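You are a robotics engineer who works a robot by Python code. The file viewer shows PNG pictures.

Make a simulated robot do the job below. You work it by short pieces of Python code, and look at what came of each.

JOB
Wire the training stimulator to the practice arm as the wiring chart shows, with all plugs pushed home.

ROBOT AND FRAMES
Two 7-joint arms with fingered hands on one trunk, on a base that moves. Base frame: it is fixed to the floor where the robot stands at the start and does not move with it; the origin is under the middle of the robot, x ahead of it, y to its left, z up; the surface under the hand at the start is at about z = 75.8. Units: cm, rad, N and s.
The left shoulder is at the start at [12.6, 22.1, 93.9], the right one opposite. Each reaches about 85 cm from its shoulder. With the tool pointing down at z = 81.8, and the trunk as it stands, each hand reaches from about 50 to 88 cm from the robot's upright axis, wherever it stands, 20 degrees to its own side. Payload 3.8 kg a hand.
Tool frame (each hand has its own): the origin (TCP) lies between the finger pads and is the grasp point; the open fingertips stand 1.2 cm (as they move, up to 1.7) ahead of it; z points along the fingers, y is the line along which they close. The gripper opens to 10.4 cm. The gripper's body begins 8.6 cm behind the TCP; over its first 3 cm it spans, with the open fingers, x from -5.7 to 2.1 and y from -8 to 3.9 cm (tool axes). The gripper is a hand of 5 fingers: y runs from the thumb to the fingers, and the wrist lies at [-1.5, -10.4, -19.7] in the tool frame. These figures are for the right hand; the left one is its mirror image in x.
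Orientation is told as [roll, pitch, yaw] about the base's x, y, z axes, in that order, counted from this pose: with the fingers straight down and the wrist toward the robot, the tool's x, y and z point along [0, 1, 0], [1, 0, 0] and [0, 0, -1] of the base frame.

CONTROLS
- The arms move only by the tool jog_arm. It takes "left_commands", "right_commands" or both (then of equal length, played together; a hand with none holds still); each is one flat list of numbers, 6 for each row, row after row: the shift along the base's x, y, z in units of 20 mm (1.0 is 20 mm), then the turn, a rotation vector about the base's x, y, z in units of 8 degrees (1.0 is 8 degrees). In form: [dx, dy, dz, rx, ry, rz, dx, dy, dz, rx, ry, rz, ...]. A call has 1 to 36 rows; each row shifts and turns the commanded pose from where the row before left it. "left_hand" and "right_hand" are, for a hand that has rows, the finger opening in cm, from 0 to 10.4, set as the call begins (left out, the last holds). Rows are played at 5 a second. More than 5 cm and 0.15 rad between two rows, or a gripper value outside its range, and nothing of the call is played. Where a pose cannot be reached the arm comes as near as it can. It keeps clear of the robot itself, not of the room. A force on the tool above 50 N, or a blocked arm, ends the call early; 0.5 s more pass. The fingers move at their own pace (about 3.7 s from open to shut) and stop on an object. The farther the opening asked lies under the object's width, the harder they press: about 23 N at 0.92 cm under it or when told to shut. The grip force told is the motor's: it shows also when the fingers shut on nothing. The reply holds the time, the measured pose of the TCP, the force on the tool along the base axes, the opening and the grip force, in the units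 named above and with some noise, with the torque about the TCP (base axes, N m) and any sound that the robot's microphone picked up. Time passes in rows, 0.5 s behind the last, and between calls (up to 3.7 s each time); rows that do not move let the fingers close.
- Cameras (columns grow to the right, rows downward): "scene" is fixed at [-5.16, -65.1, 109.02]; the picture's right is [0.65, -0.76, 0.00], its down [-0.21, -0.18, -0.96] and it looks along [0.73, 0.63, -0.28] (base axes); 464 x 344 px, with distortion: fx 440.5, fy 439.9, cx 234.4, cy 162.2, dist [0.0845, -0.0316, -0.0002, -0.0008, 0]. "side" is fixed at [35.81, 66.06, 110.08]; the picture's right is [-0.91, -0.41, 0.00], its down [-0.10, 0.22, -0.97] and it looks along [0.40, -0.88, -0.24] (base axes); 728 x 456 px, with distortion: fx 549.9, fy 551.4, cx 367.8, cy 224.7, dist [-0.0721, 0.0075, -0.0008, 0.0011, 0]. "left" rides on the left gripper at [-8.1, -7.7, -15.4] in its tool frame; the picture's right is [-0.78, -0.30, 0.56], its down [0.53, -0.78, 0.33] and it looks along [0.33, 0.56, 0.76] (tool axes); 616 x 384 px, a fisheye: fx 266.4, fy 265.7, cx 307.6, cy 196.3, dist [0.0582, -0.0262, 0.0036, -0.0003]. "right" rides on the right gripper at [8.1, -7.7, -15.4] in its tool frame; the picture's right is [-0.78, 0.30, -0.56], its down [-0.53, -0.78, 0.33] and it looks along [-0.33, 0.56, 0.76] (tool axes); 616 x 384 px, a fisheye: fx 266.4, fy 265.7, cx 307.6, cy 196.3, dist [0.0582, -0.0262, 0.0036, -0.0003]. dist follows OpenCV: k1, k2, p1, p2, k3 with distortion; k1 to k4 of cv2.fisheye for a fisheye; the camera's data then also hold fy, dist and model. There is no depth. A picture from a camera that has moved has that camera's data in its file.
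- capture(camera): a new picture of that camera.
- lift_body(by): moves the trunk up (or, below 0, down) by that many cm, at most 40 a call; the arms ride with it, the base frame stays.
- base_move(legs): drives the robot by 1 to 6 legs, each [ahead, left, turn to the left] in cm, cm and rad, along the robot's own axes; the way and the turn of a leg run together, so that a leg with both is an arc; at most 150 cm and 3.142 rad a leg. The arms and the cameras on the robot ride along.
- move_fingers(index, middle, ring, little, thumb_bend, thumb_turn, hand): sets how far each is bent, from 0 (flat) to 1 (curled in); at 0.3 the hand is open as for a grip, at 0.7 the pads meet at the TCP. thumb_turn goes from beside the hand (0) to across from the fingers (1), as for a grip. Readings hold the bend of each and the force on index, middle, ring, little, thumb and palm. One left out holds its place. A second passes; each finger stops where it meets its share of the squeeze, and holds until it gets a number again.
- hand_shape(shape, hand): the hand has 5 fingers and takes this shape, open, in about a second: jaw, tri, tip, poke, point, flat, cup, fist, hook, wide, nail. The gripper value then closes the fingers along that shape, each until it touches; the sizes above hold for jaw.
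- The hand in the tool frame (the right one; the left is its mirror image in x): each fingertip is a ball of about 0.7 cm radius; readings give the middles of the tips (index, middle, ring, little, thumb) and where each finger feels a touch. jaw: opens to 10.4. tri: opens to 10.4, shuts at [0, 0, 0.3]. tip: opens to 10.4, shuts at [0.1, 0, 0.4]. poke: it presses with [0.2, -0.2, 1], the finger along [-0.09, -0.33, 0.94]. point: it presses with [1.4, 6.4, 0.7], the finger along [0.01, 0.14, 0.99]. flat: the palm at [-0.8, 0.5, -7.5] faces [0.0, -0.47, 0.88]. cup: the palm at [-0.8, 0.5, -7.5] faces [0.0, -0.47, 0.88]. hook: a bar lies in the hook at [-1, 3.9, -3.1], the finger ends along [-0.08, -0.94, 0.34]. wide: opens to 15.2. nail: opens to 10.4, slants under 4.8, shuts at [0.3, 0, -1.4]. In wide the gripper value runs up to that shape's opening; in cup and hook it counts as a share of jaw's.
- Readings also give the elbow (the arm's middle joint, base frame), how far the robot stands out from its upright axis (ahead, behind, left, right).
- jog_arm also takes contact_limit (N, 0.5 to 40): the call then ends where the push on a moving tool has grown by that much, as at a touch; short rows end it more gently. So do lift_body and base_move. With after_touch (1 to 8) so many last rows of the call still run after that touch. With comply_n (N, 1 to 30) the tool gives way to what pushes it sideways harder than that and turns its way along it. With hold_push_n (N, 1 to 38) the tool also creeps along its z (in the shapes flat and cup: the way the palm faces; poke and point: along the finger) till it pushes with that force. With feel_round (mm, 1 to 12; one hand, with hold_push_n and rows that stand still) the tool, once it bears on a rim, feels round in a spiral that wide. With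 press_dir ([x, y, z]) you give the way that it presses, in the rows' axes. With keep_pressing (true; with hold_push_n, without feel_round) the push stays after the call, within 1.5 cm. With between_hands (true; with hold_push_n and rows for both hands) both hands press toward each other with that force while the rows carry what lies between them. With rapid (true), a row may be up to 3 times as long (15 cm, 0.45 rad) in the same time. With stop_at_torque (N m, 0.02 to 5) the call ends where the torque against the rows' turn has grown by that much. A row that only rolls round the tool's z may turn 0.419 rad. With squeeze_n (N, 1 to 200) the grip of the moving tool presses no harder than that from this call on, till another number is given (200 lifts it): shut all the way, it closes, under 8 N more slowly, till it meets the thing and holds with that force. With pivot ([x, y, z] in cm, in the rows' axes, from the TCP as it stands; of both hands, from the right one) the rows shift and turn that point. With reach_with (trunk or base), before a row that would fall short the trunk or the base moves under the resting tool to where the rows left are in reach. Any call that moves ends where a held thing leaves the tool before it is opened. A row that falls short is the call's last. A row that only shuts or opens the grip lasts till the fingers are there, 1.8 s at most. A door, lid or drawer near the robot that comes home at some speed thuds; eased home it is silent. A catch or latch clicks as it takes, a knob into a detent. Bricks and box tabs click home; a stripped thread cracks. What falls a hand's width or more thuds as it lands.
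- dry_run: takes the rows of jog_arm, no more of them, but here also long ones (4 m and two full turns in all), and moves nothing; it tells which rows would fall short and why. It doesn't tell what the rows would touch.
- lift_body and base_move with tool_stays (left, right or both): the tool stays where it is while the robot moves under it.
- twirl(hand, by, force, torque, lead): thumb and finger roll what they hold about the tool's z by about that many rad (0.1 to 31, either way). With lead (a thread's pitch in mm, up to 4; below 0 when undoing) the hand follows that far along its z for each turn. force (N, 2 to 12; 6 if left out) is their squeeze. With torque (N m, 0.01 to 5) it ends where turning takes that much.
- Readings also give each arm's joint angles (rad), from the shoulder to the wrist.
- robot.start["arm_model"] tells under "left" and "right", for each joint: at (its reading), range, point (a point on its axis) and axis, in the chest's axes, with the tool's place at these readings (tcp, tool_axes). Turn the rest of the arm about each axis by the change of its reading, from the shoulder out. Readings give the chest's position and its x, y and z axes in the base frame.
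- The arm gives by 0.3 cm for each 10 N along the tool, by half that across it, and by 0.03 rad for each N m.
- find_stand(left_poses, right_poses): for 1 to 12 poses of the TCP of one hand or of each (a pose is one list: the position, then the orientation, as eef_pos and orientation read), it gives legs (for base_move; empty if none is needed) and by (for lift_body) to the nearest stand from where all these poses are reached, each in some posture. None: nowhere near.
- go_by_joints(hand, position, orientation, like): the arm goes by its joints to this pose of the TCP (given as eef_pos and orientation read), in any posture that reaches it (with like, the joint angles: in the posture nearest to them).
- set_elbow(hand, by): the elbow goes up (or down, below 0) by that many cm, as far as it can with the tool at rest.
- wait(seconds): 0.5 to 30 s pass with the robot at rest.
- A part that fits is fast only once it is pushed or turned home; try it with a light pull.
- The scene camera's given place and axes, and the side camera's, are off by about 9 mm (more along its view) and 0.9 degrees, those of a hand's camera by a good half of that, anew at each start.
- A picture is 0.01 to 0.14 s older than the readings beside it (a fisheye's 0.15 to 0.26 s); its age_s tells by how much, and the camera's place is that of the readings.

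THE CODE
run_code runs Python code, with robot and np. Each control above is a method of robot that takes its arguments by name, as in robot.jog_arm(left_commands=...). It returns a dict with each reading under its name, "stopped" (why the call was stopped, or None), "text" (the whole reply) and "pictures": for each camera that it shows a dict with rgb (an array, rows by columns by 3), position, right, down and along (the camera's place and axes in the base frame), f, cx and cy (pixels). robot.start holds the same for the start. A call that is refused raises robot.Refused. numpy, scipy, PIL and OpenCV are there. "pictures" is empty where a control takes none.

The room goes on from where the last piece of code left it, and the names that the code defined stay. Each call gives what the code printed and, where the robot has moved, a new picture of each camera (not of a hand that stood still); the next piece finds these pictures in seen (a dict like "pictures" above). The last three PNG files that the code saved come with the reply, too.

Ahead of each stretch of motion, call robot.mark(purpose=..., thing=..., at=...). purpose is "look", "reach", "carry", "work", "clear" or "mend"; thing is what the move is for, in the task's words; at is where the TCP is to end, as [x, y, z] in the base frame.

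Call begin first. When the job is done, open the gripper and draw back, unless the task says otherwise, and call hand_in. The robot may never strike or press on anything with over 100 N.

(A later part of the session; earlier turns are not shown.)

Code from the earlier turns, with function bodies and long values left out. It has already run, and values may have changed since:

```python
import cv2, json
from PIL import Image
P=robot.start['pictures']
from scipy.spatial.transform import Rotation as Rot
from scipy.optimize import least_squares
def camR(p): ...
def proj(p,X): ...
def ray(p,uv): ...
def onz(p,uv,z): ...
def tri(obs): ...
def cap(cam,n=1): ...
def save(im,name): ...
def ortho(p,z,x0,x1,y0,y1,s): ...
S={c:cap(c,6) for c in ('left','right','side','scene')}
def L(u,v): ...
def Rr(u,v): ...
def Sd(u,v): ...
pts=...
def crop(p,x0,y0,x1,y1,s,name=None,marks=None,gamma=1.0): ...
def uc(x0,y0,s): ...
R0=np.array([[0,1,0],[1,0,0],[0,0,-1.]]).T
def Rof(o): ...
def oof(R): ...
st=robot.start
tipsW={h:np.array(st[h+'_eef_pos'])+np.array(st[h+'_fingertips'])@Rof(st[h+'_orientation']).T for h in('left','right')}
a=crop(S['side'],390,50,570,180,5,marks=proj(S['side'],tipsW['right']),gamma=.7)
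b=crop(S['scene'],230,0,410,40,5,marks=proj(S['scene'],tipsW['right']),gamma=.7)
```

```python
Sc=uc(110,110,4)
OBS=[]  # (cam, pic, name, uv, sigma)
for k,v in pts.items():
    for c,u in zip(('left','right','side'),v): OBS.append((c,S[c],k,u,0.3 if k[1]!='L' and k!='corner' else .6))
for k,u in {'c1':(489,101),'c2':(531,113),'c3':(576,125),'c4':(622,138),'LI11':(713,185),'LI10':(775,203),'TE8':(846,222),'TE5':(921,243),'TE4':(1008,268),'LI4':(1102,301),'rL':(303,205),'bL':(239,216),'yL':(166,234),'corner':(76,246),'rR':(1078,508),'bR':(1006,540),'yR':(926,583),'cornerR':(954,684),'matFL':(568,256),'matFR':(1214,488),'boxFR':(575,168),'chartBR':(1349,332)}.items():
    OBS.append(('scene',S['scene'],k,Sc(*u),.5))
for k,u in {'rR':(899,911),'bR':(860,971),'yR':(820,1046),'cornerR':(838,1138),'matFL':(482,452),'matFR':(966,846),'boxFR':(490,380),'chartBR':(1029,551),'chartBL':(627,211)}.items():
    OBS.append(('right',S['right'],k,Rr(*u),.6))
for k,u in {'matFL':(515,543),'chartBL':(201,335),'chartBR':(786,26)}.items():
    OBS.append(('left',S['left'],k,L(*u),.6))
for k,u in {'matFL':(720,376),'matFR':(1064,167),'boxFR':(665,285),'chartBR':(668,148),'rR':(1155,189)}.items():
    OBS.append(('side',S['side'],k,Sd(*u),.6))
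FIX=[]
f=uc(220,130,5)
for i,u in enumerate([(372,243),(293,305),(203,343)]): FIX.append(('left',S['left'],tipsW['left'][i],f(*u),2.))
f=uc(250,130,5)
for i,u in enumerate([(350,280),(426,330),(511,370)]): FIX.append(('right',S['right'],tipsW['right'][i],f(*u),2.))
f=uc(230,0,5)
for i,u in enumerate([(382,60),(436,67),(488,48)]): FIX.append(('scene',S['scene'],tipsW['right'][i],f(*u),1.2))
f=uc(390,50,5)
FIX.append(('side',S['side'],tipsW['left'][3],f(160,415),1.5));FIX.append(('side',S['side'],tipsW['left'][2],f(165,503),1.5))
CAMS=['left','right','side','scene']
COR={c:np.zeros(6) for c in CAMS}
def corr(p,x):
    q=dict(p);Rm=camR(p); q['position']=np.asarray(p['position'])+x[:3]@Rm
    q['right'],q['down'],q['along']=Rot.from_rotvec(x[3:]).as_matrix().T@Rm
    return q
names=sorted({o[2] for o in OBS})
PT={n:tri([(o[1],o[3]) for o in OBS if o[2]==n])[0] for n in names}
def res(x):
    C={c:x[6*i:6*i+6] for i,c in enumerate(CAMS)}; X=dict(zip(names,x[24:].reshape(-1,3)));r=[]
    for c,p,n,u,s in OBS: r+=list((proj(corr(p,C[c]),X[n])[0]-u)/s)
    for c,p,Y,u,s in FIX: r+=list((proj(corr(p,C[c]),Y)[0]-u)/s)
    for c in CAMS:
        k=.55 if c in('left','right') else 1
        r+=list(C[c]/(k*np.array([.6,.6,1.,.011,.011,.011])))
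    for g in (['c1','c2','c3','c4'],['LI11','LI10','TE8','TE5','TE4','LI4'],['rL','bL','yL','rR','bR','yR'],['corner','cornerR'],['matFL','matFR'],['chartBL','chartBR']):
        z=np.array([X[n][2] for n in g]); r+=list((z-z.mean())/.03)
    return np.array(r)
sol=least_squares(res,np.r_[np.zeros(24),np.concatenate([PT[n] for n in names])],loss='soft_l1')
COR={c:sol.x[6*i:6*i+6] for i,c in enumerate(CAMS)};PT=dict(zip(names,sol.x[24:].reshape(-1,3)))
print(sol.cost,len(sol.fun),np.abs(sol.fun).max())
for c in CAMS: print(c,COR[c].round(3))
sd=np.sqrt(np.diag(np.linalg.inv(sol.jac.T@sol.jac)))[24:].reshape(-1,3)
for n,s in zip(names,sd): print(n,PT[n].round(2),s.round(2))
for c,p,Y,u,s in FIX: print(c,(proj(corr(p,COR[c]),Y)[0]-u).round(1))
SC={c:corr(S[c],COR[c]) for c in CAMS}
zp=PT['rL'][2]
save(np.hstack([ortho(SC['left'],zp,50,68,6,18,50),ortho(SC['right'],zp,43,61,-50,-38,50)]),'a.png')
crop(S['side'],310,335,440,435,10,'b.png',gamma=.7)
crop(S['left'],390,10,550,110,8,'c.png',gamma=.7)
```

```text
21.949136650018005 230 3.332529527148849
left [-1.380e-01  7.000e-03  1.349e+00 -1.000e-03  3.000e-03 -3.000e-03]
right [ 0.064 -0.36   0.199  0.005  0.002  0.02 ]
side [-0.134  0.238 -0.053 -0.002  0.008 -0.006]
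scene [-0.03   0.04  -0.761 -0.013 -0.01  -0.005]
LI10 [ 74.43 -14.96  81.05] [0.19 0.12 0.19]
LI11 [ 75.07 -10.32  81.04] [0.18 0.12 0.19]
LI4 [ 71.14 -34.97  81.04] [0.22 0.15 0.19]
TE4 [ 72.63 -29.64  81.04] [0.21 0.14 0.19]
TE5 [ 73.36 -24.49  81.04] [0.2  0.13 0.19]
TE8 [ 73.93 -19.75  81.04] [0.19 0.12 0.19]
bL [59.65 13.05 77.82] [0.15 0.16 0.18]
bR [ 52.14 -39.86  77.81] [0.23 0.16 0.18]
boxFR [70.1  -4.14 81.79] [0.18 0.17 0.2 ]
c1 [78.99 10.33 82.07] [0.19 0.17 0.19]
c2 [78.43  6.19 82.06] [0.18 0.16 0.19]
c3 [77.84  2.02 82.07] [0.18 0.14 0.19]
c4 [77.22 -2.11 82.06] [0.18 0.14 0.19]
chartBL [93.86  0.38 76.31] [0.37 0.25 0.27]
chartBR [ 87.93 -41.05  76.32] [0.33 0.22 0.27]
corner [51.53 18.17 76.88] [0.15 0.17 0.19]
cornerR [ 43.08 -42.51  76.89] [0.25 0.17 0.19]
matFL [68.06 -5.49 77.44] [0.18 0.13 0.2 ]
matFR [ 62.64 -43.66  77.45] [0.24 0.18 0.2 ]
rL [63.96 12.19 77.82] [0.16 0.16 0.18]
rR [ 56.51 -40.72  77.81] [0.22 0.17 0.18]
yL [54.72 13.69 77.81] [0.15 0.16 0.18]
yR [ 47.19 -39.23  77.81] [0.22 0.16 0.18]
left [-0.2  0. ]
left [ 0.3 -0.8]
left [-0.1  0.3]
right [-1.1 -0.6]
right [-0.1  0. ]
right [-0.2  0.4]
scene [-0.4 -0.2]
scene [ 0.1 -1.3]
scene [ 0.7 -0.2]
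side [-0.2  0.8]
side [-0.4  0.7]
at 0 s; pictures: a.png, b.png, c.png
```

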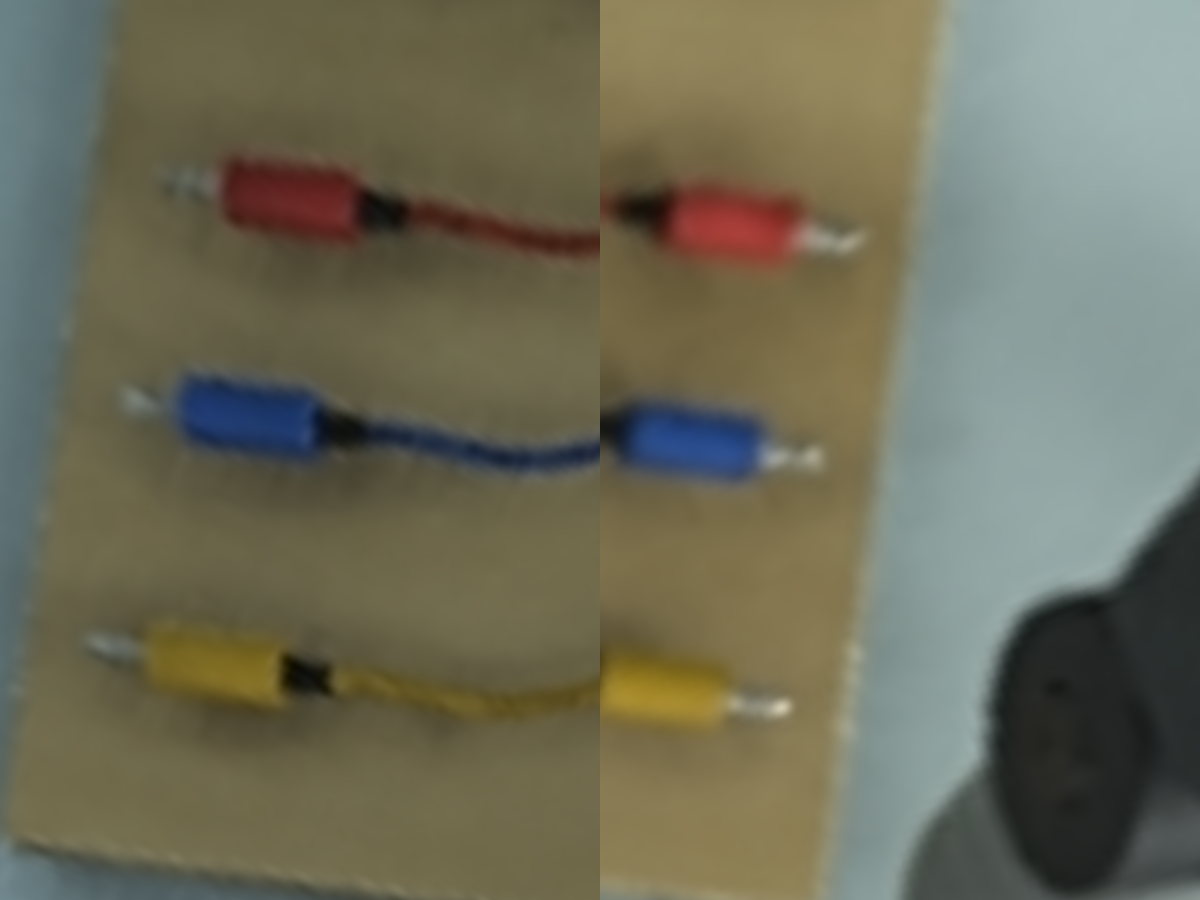

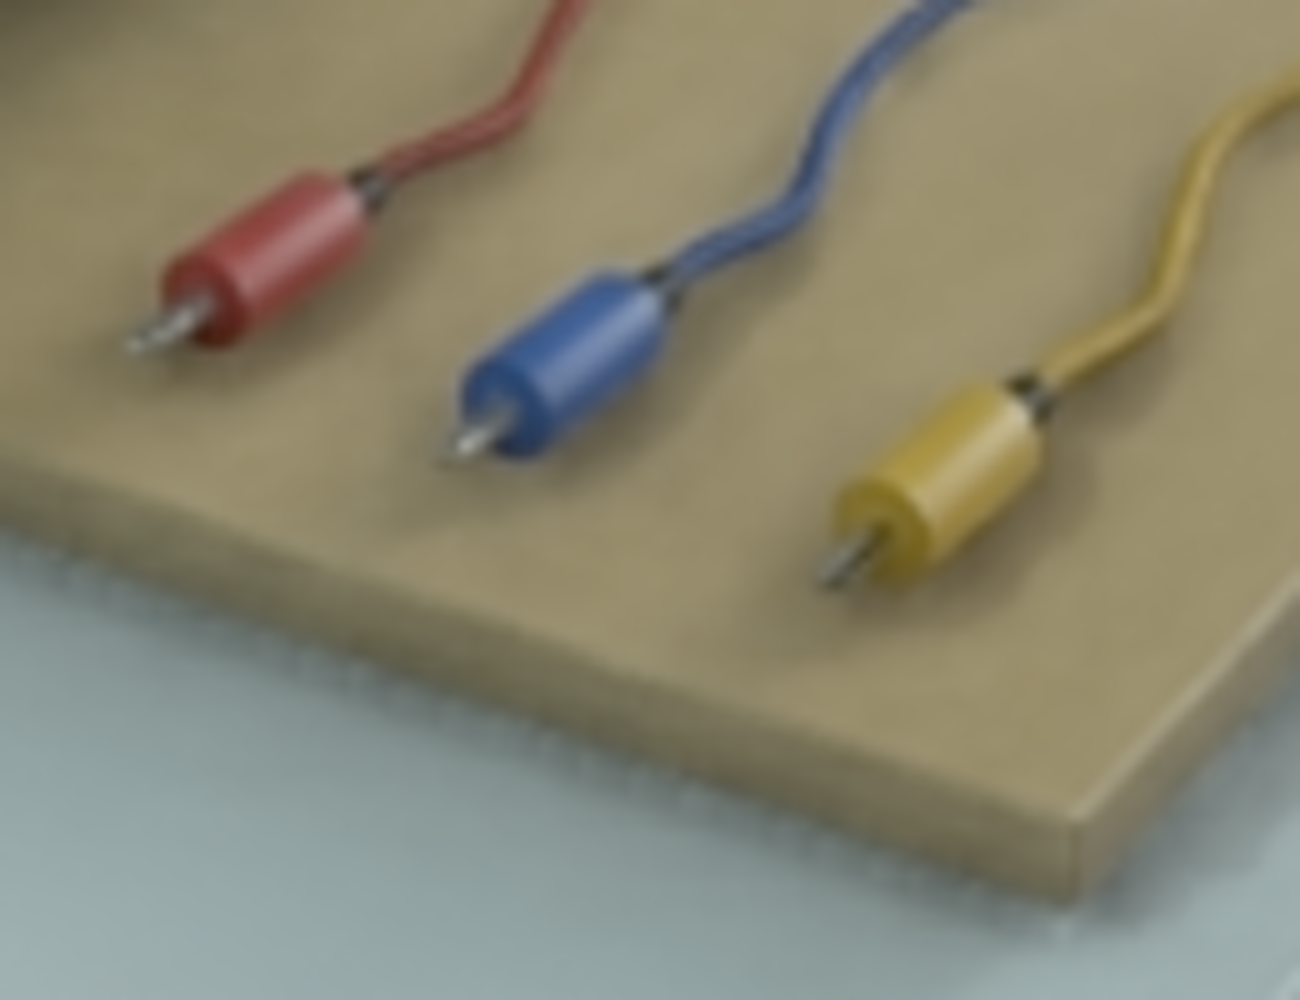

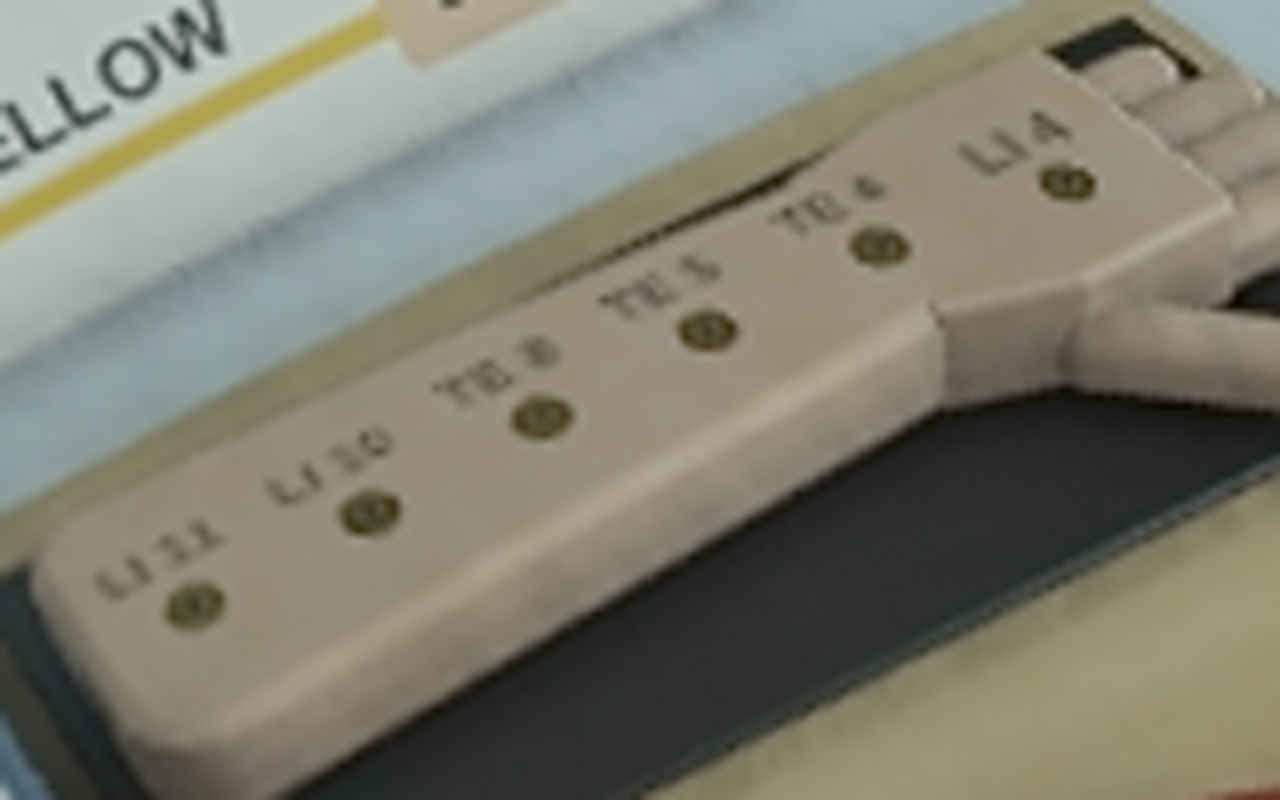

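```python
def Rx(a): return Rot.from_euler('x',a,degrees=True).as_matrix()
def Ry(a): return Rot.from_euler('y',a,degrees=True).as_matrix()
def Rz(a): return Rot.from_euler('z',a,degrees=True).as_matrix()
LAST=dict(robot.start); LOG=[]
def pose(h,r=None):
    r=r or LAST
    return np.array(r[h+'_eef_pos'],float),Rof(r[h+'_orientation'])
def row(p0,Ra,p1,Rb): return list((np.asarray(p1)-p0)/2)+list(np.degrees(Rot.from_matrix(Rb@Ra.T).as_rotvec())/8)
def dry(h,wps):
    p,R=pose(h);rows=[]
    for q,Q in wps: rows+=row(p,R,q,Q);p,R=np.asarray(q,float),Q
    return robot.dry_run(**{h+'_commands':[float(x) for x in rows]})['text']
up=np.array([0,0,1.])
for pl,so in (('bR','LI11'),('rR','TE8'),('yR','TE5')):
    G=Rz(-8)@Rx(-47)@R0; I=Rz(-8)@Rx(43)@R0
    print(pl,dry('right',[(PT[pl]+8*up,G),(PT[pl],G),(PT[pl]+8*up,G),(PT[so]+8*up,I),(PT[so]+1.5*up,I)]))
for pl,so in (('yL','c4'),('bL','c2'),('rL','c1')):
    G=Rz(-8)@Rx(47)@R0; I=Rz(-8)@Rx(-43)@R0
    print(pl,dry('left',[(PT[pl]+8*up,G),(PT[pl],G),(PT[pl]+8*up,G),(PT[so]+8*up,I),(PT[so]+1.5*up,I)]))
def upd(r):
    global LAST
    LAST=dict(LAST); LAST.update({k:v for k,v in r.items() if k!='pictures'}); LOG.append({k:v for k,v in r.items() if k!='pictures'}); return r
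def show(r,h):
    o='left' if h=='right' else 'right'
    print('\n'.join(l for l in r['text'].split('\n') if not l.startswith((o+'_','chest','stands','trunk','robot x'))));print('stopped:',r['stopped'])
robot.mark(purpose='reach',thing='blue lead, plug for the practice arm',at=[float(x) for x in PT['bR']])
r=upd(robot.hand_shape(shape='tip',hand='right'));print(r['text'])
```

```text
bR every row is in reach
right fingertips at the last pose, as now bent (base frame): [[80.9, -10.5, 82.9], [80.9, -11.7, 81.7], [80.7, -13.2, 80.8], [80.1, -15.6, 81.2], [69.3, -9.4, 82.6]]
rR every row is in reach
right fingertips at the last pose, as now bent (base frame): [[79.8, -20.0, 82.9], [79.7, -21.2, 81.7], [79.5, -22.7, 80.8], [79.0, -25.0, 81.2], [68.2, -18.8, 82.6]]
yR every row is in reach
right fingertips at the last pose, as now bent (base frame): [[79.2, -24.7, 82.9], [79.2, -25.9, 81.7], [79.0, -27.4, 80.8], [78.4, -29.7, 81.2], [67.6, -23.6, 82.6]]
yL every row is in reach
left fingertips at the last pose, as now bent (base frame): [[82.8, -3.6, 83.9], [83.0, -2.4, 82.7], [83.3, -1.0, 81.8], [83.4, 1.5, 82.2], [71.3, -1.4, 83.6]]
bL every row is in reach
left fingertips at the last pose, as now bent (base frame): [[84.0, 4.7, 83.9], [84.2, 5.9, 82.7], [84.6, 7.4, 81.8], [84.6, 9.8, 82.2], [72.5, 6.9, 83.6]]
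rL every row is in reach
left fingertips at the last pose, as now bent (base frame): [[84.5, 8.9, 83.9], [84.8, 10.0, 82.7], [85.1, 11.5, 81.8], [85.1, 13.9, 82.2], [73.0, 11.0, 83.6]]
time: 0.9
left_eef_pos: [48.15, 8.46, 103.57]
left_orientation: [0.0, 0.0, 0.001]
left_contact_force: [0.8, 0.8, 0.3]
left_wrist_torque: [-0.01, 0.01, 0.01]
left_opening: 10.38
left_finger_force: 0.1
left_shape: jaw
left_bend: [0.3, 0.3, 0.3, 0.3, 0.3, 0.97]
left_finger forces: [0.1, 0.0, 0.0, 0.0, 0.0, 0.0]
left_fingertips: [[-0.59, 5.9, 0.29], [1.09, 5.92, 0.36], [2.82, 6.03, -0.01], [4.3, 5.67, -1.94], [-0.01, -5.86, 0.18]]
left_joint angles: [2.375, 0.616, -1.021, 1.916, 1.489, -2.011, 1.222]
left_elbow: [35.21, 37.24, 104.49]
right_eef_pos: [45.77, -29.06, 111.53]
right_orientation: [0.001, 0.001, 0.0]
right_contact_force: [-0.2, -0.6, -0.1]
right_wrist_torque: [-0.01, -0.01, 0.0]
right_opening: 10.28
right_finger_force: 0.0
right_shape: tip
right_bend: [0.31, 0.9, 0.92, 0.92, 0.3, 0.97]
right_finger forces: [0.0, 0.0, 0.1, 0.1, 0.0, 0.0]
right_fingertips: [[0.12, 5.8, 0.3], [-0.87, -0.37, -4.17], [-2.5, -0.82, -5.05], [-3.73, -0.88, -5.66], [0.02, -5.87, 0.19]]
right_joint angles: [0.524, 2.169, 0.744, 1.733, 2.082, -1.587, 0.536]
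right_elbow: [13.04, -45.15, 112.04]
trunk travel left (down, up): [-5.2, 40.5]
robot x, y, heading: [0.24, 0.22, 0.002]
stands out: [55.7, 31.6, 44.3, 52.9]
chest position: [8.98, -0.06, 95.51]
chest axes: [[0.911, 0.0, -0.4124], [0.0, 1.0, 0.0], [0.4124, 0.0, 0.911]]
at 1 s; pictures: scene, side
```

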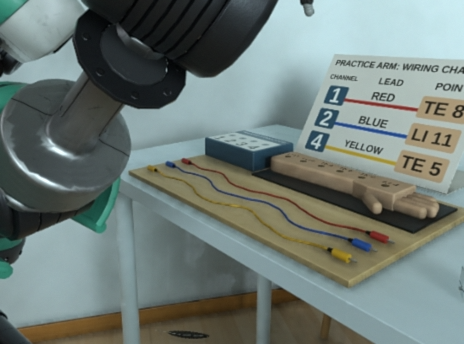

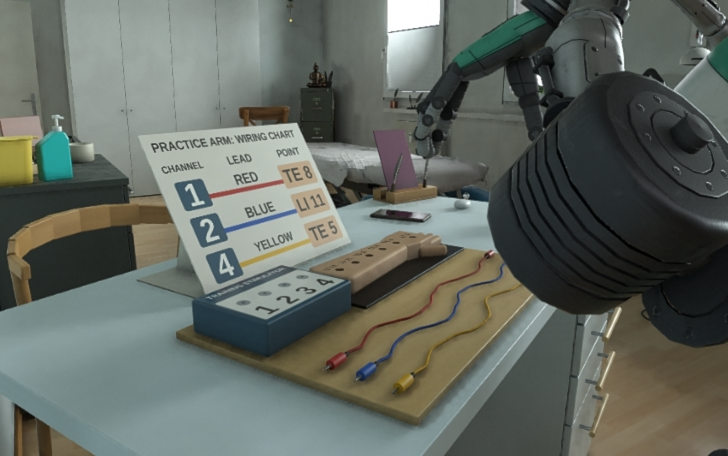

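```python
from scipy.spatial.transform import Slerp
def bez(ctrl,t):
    c=[np.asarray(x,float) for x in ctrl]
    while len(c)>1: c=[(1-t)*a+t*b for a,b in zip(c[:-1],c[1:])]
    return c[0]
def ease(t,a=.25):
    v=1/(1-a)
    return v*t*t/(2*a) if t<a else (1-v*(1-t)**2/(2*a) if t>1-a else v*(t-a/2))
def plan(h,p1,R1=None,via=(),step=3.,rstep=.12,rwin=(0,1),nmin=1,start=None):
    p0,Ra=start or pose(h); R1=Ra if R1 is None else R1
    ts=np.linspace(0,1,201); C=np.array([bez([p0,*via,p1],t) for t in ts])
    s=np.r_[0,np.cumsum(np.linalg.norm(np.diff(C,axis=0),axis=1)+1e-9)]; s/=s[-1]
    rv=Rot.from_matrix(R1@Ra.T).as_rotvec()
    for n in range(nmin,37):
        W=[]
        for i in range(n+1):
            e=ease(i/n); q=np.array([np.interp(e,s,C[:,k]) for k in range(3)])
            w=np.clip((e-rwin[0])/(rwin[1]-rwin[0]),0,1)
            if rwin!=(0,1): w=ease(w,.15)
            W.append((q,Rot.from_rotvec(rv*w).as_matrix()@Ra))
        rows=np.array([row(*a,*b) for a,b in zip(W[:-1],W[1:])])
        if np.linalg.norm(rows[:,:3],axis=1).max()*2<=step and np.radians(np.linalg.norm(rows[:,3:],axis=1).max()*8)<=rstep: break
    return rows
def jog(h,rows,hand=None,quiet=False,**kw):
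    a={h+'_commands':[float(x) for x in np.ravel(rows)]}
    if hand is not None: a[h+'_hand']=float(hand)
    r=upd(robot.jog_arm(**a,**kw))
    if not quiet: show(r,h)
    return r
def mark(p,t,at): robot.mark(purpose=p,thing=t,at=[round(float(x),2) for x in at])
def hcap(h,n=4):
    p=cap(h,n); q=corr(p,COR[h]); q['raw']=p
    if h in('left','right'): q['pose']=pose(h); q['tips']=np.array(LAST[h+'_fingertips'])
    return q
S['left']['pose']=pose('left',robot.start);S['right']['pose']=pose('right',robot.start)
G=Rz(-8)@Rx(-45)@R0
gc=np.array([0.05,0,0.35])
tgt=PT['bR']-G@gc
mark('reach','blue lead, plug for the practice arm',tgt)
pre=tgt+4.5*up
rows=plan('right',pre,G,via=[pre+10*up],step=3.6);print(len(rows),pre,oof(G))
r=jog('right',rows,hand=3.0)
A1=hcap('right')
p,R=pose('right');print((A1['raw']['position']-p)@R, A1['raw']['position']-p-R@np.array([8.1,-7.7,-15.4]),camR(A1['raw'])@R)
mk=proj(A1,np.vstack([p+A1['tips']@R.T,PT['bR'],PT['rR'],PT['yR']]))
crop(A1,220,170,400,330,7,'a.png',marks=mk,gamma=.7)
```

```text
12 [ 52.1675549  -39.64843388  82.59513383] [-0.78539816  0.         -0.13962634]
time: 3.8
right_eef_pos: [52.23, -39.75, 82.74]
right_orientation: [-0.785, 0.002, -0.138]
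right_contact_force: [-0.8, 0.7, -0.4]
right_wrist_torque: [0.0, -0.03, 0.03]
right_opening: 2.99
right_finger_force: 0.1
right_shape: tip
right_bend: [0.58, 0.93, 0.95, 0.96, 0.59, 1.0]
right_finger forces: [0.1, 0.0, 0.0, 0.0, 0.0, 0.0]
right_fingertips: [[0.04, 2.23, 0.3], [-0.91, -0.38, -4.74], [-2.51, -0.62, -5.56], [-3.66, -0.79, -6.21], [-0.06, -2.39, 0.21]]
right_joint angles: [0.134, 2.201, 0.283, 2.276, 1.038, -1.422, 0.953]
right_elbow: [20.26, -45.17, 110.33]
right joints allow a turn about the tool's z of: [1.047, -2.793]
stopped: None
[  8.2191506   -7.78690364 -15.45677182] [-0.06904994  0.13519748 -0.04388503] [[-0.77539348  0.29574894 -0.55794042]
 [-0.53557696 -0.7760894   0.33293028]
 [-0.33454787  0.556972    0.76017098]]
at 4 s; pictures: scene, right, side, a.png
```

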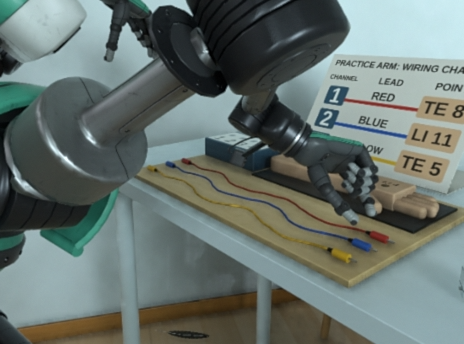

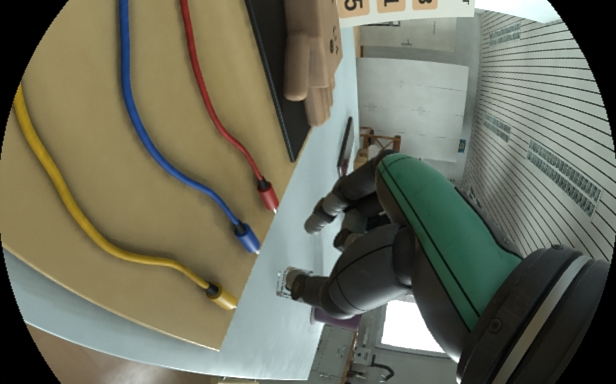

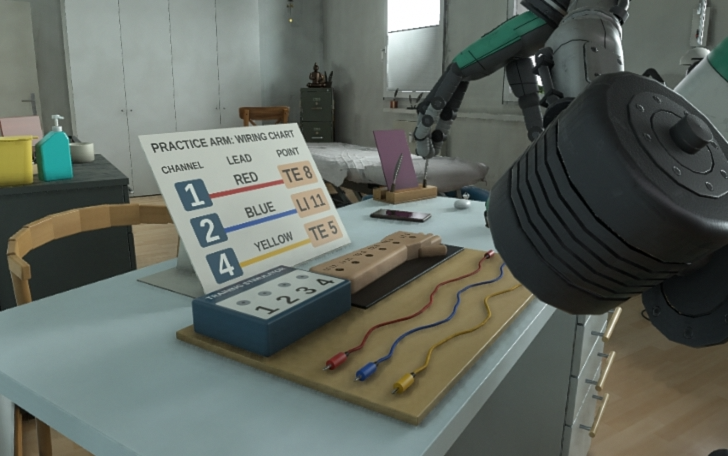

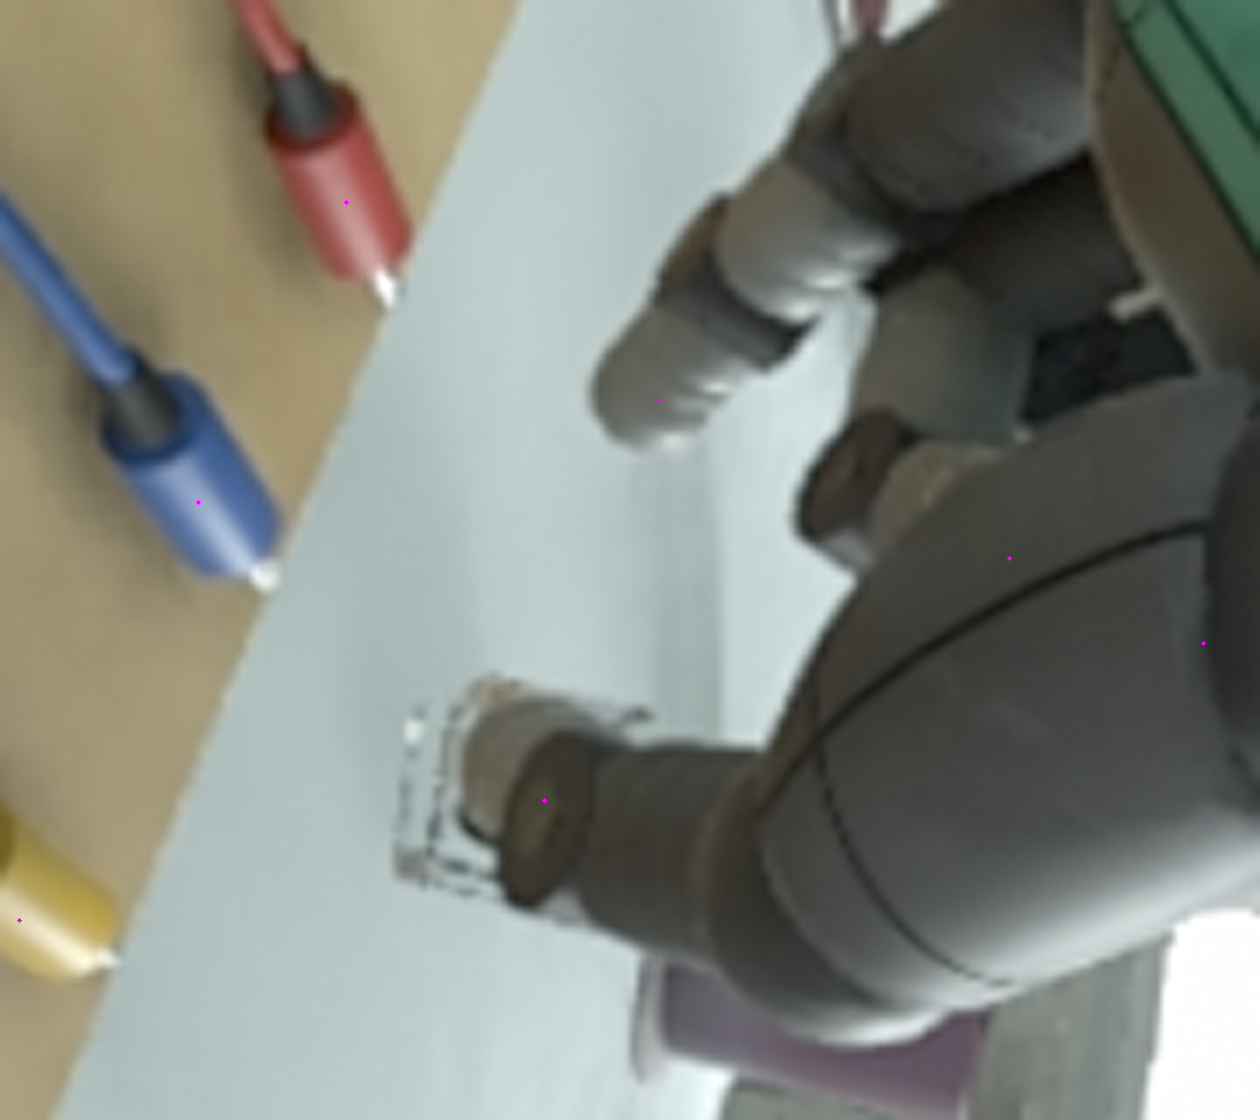

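```python
def chroma(im,col):
    r,g,b=[im[...,i] for i in range(3)]; s=r+g+b+30
    return {'b':(b-r)/s,'r':(r-g)/s,'y':((r+g)/2-b)/s}[col]
THR={'b':.075,'r':.11,'y':.25}
def basis(u):
    a=np.cross(u,[0.3,0.9,0.1]) if abs(u[1])<.7 else np.cross(u,[0,0,1.]); a/=np.linalg.norm(a); return a,np.cross(u,a)
def circ(c,u,r,n=48):
    a,b=basis(u);t=np.linspace(0,2*np.pi,n,endpoint=False); return c+r*(np.outer(np.cos(t),a)+np.outer(np.sin(t),b))
PR,PL,PIN=.75,2.6,1.4
def hull(p,c,u,r=None,l=None):
    r=r or PR;l=l or PL
    uv=proj(p,np.vstack([circ(c+u*l/2,u,r),circ(c-u*l/2,u,r)]))
    from scipy.spatial import ConvexHull
    return ConvexHull(uv)
def sdist(H,E): return (E@H.equations[:,:2].T+H.equations[:,2]).max(1)
def edges(p,c,u,w=2.5):
    # sub-pixel colour edges along the normals of the model outline
    H=hull(p,c,u);V=H.points[H.vertices];V=np.vstack([V,V[:1]]);s=np.r_[0,np.cumsum(np.linalg.norm(np.diff(V,axis=0),axis=1))]
    ss=np.arange(0,s[-1],.7);Q=np.stack([np.interp(ss,s,V[:,0]),np.interp(ss,s,V[:,1])],1)
    N=H.equations[(Q@H.equations[:,:2].T+H.equations[:,2]).argmax(1),:2]
    t=np.arange(-w,w+.01,.1);M=(Q[:,None]+N[:,None]*t[None,:,None]).astype(np.float32)
    I=cv2.remap(np.asarray(p['rgb'],np.float32),M[...,0],M[...,1],cv2.INTER_CUBIC)
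    g=np.linalg.norm(I[:,8:]-I[:,:-8],axis=2);k=g.argmax(1);ok=(k>0)&(k<g.shape[1]-1)&(g.max(1)>10)
    E=Q+N*t[k+4][:,None]
    from scipy.spatial import ConvexHull
    for a,b,rr in((-PL/2,-PL/2-1.6,.55),(PL/2,PL/2+PIN,.3)):
        H2=ConvexHull(proj(p,np.vstack([circ(c+u*a,u,rr),circ(c+u*b,u,rr)])));ok&=sdist(H2,Q)>.5
    return E[ok]
def drawplug(p,c,u,box,s,name=None,marks=None,gamma=.7,extra=()):
    im=crop(p,*box,s,marks=marks,gamma=gamma)
    T=lambda uv:np.round(((uv-np.array(box[:2])+.5)*s-.5)*16).astype(np.int32)
    H=hull(p,c,u)
    for q in [H.points[H.vertices],proj(p,circ(c-u*PL/2,u,PR)),proj(p,circ(c-u*(PL/2+1),u,.35)),proj(p,circ(c+u*(PL/2+PIN),u,.1))]+[proj(p,e) for e in extra]:
        cv2.polylines(im,[T(q)],True,(0,255,0),1,cv2.LINE_AA,4)
    if name: save(im,name)
    return im
def boxat(p,X,w=30):
    u,v=proj(p,X)[0].round().astype(int); return (max(u-w,0),max(v-w,0),max(u-w,0)+2*w,max(v-w,0)+2*w)
def uyaw(a): return np.array([np.cos(a),np.sin(a),0])
ims=[];FITP={}
for n in('rR','bR','yR'):
    x=np.r_[PT[n],np.radians(-98),.75,2.6]; views=[A1,SC['right'],SC['scene']]
    for it in range(3):
        Es=[edges(v,x[:3],uyaw(x[3])) for v in views]
        x=least_squares(lambda x:np.concatenate([sdist(hull(v,x[:3],uyaw(x[3]),x[4],x[5]),E) for v,E in zip(views,Es)]),x,loss='soft_l1',f_scale=.3).x
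    print(n,x[:3].round(2),np.degrees(x[3]).round(1),x[4:].round(2));FITP[n]=x
    ims.append(np.vstack([drawplug(v,x[:3],uyaw(x[3]),boxat(v,x[:3],w),200//w,marks=E) for v,E,w in zip(views,Es,(25,20,20))]))
save(np.hstack(ims),'a.png')
B=hcap('scene');p,R=pose('right')
crop(B,290,130,410,270,8,'b.png',marks=proj(B,p+A1['tips']@R.T),gamma=.7)
```

```text
rR [ 56.66 -40.6   77.72] -98.3 [0.62 2.42]
bR [ 52.31 -39.79  77.74] -98.6 [0.63 2.48]
yR [ 47.37 -36.12  77.39] -93.1 [ 0.52 16.76]
at 4 s; pictures: a.png, b.png
```

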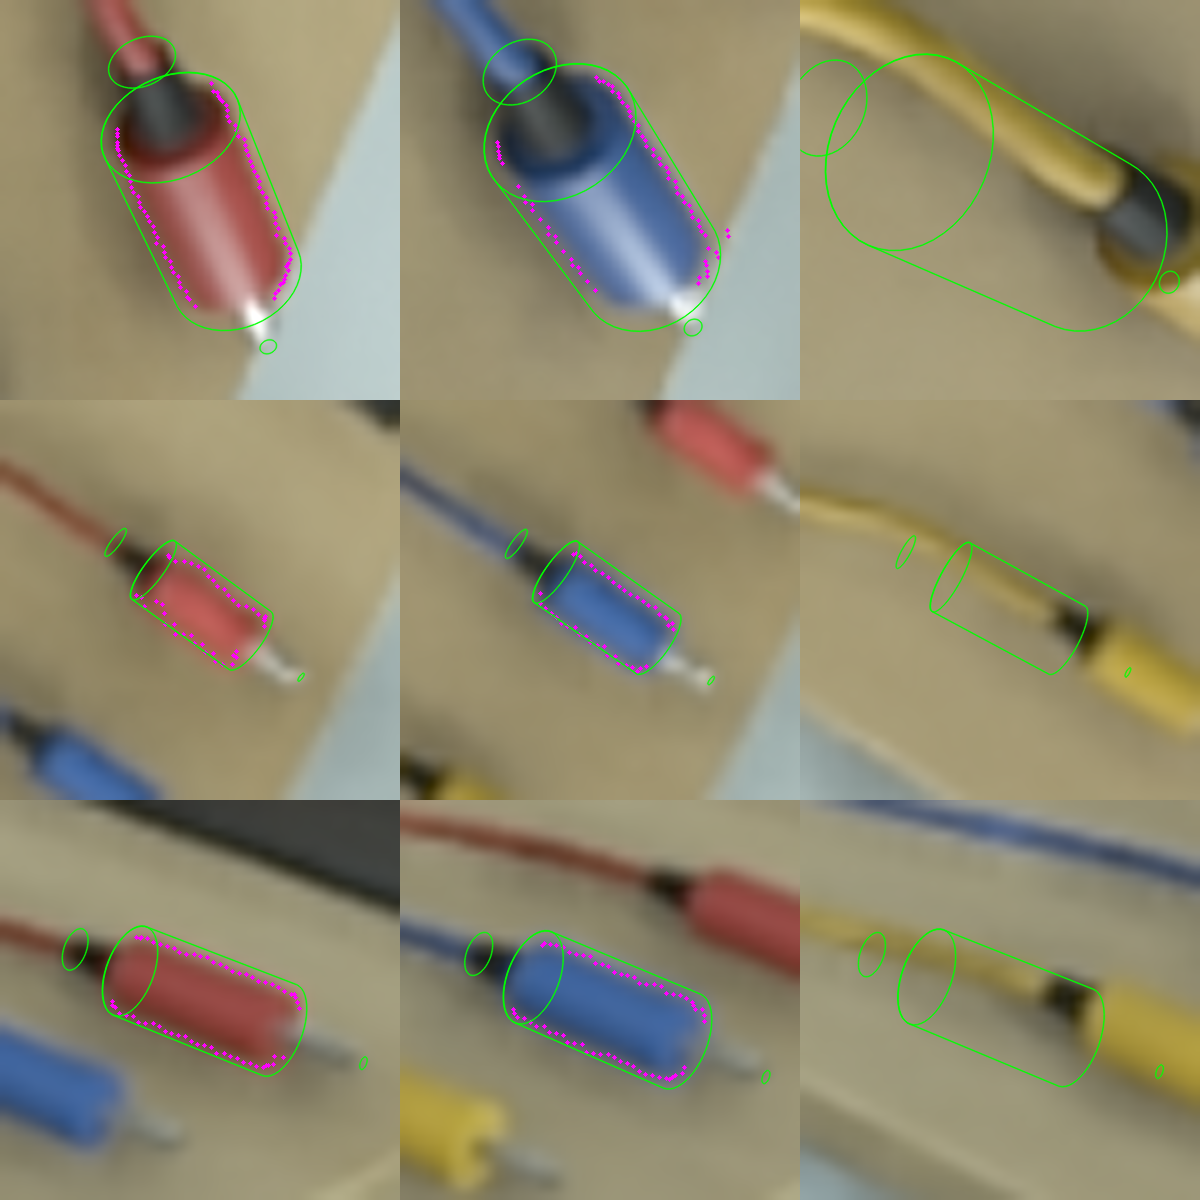

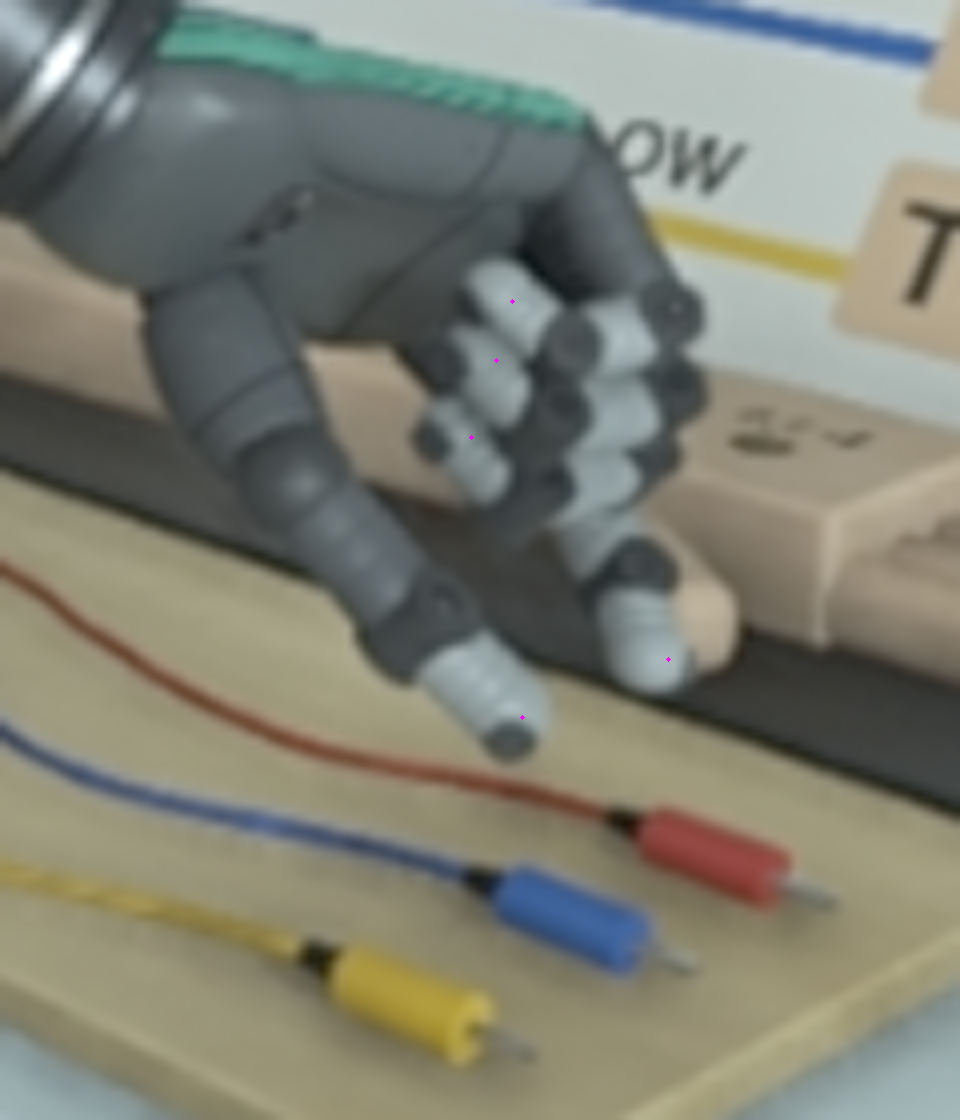

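```python
PR,PL,PIN=.64,2.5,1.35
p,R=pose('right')
d=np.array([0.17,0.15,-3.8])
mark('reach','blue lead, plug for the practice arm',p+[.17,.15,-4.65])
jog('right',plan('right',p+d,step=1.2),quiet=True)
r=jog('right',[[0,0,-x/2,0,0,0] for x in (.3,.2,.15,.1,.1,.1)],contact_limit=2.5)
def look(h,name='a.png',extra=None):
    A=hcap(h);p,R=pose(h);print('camTCP-read',(A['raw']['position']-p-R@np.array([8.1*(1 if h=='right' else -1),-7.7,-15.4])).round(2))
    X=p+A['tips'][[0,4]]@R.T
    if extra is not None: X=np.vstack([X,extra])
    B=hcap('scene');C=hcap('side')
    im=np.hstack([crop(A,*boxat(A,p,50),8,marks=proj(A,X),gamma=.7),np.vstack([crop(v,*boxat(v,p,25),8,marks=proj(v,X),gamma=.7) for v in (B,C)])])
    save(im,name);return A,B,C
A2,B2,C2=look('right',extra=FITP['bR'][:3])
```

```text
time: 7.1
right_eef_pos: [52.41, -39.48, 78.03]
right_orientation: [-0.784, 0.005, -0.138]
right_contact_force: [-0.6, -1.7, 1.2]
right_wrist_torque: [-0.01, -0.04, 0.01]
right_opening: 3.04
right_finger_force: 0.0
right_shape: tip
right_bend: [0.58, 0.93, 0.95, 0.96, 0.59, 1.0]
right_finger forces: [1.0, 0.0, 0.1, 0.0, 0.6, 0.0]
right_fingertips: [[0.04, 2.23, 0.3], [-0.91, -0.38, -4.74], [-2.51, -0.62, -5.56], [-3.66, -0.79, -6.21], [-0.06, -2.39, 0.21]]
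right_touch: [[0.36, 2.33, 1.17], -, -, -, [0.28, -2.56, 1.27]]
right_joint angles: [-0.01, 2.217, 0.274, 2.279, 0.932, -1.396, 1.079]
right_elbow: [22.6, -45.06, 109.55]
right joints allow a turn about the tool's z of: [1.047, -2.967]
stopped in row 6 (right hand): the force on the tool changed by as much as was asked; the commanded pose now lies on the row's line, as far along as the tool got
stopped: stopped in row 6 (right hand): the force on the tool changed by as much as was asked; the commanded pose now lies on the row's line, as far along as the tool got
camTCP-read [ 0.03 -0.13 -0.02]
at 7 s; pictures: scene, right, side, a.png
```

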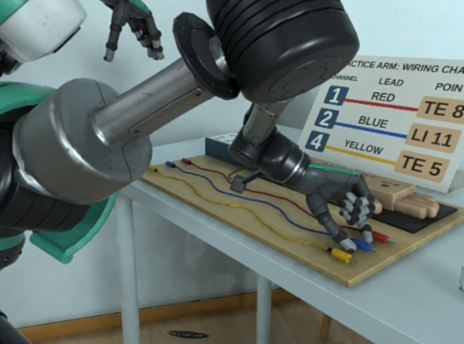

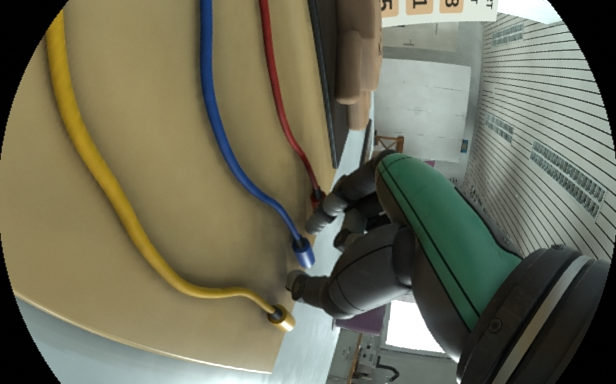

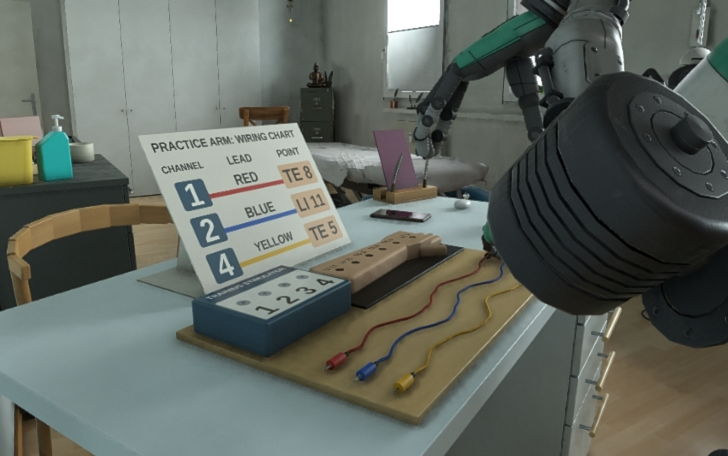

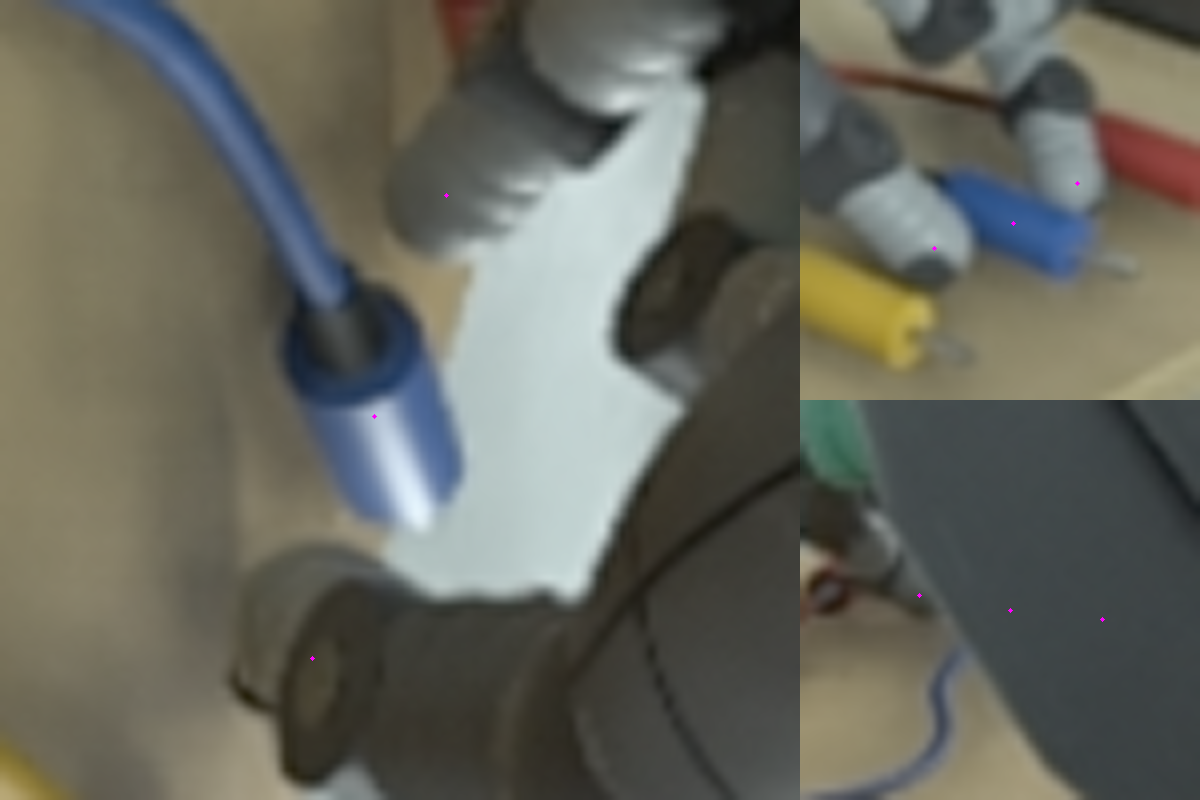

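```python
Z=[[0]*6]
r=jog('right',Z*2,hand=0,squeeze_n=20)
A2,B2,C2=look('right',extra=FITP['bR'][:3])
```

```text
time: 9.2
right_eef_pos: [52.52, -39.5, 78.09]
right_orientation: [-0.786, 0.003, -0.139]
right_contact_force: [1.0, -0.1, 3.4]
right_mean force: [0.81, -0.38, 2.54]
right_wrist_torque: [0.03, 0.0, -0.02]
right_opening: 0.66
right_finger_force: 20.0
right_shape: tip
right_bend: [0.67, 0.98, 0.99, 1.0, 0.67, 1.0]
right_finger forces: [18.4, 0.1, 0.0, 0.0, 16.8, 0.1]
right_fingertips: [[0.09, 1.02, 0.37], [-0.94, -0.27, -5.38], [-2.61, -0.7, -6.22], [-3.53, -0.82, -6.7], [-0.04, -0.97, 0.23]]
right_touch: [[0.22, 0.6, 0.49], -, -, -, [0.06, -0.61, 0.39]]
right_joint angles: [-0.009, 2.217, 0.274, 2.278, 0.932, -1.396, 1.079]
right_elbow: [22.6, -45.06, 109.55]
right joints allow a turn about the tool's z of: [1.047, -2.967]
stopped: None
camTCP-read [-0.05 -0.13  0.02]
at 9 s; pictures: scene, right, side, a.png
```

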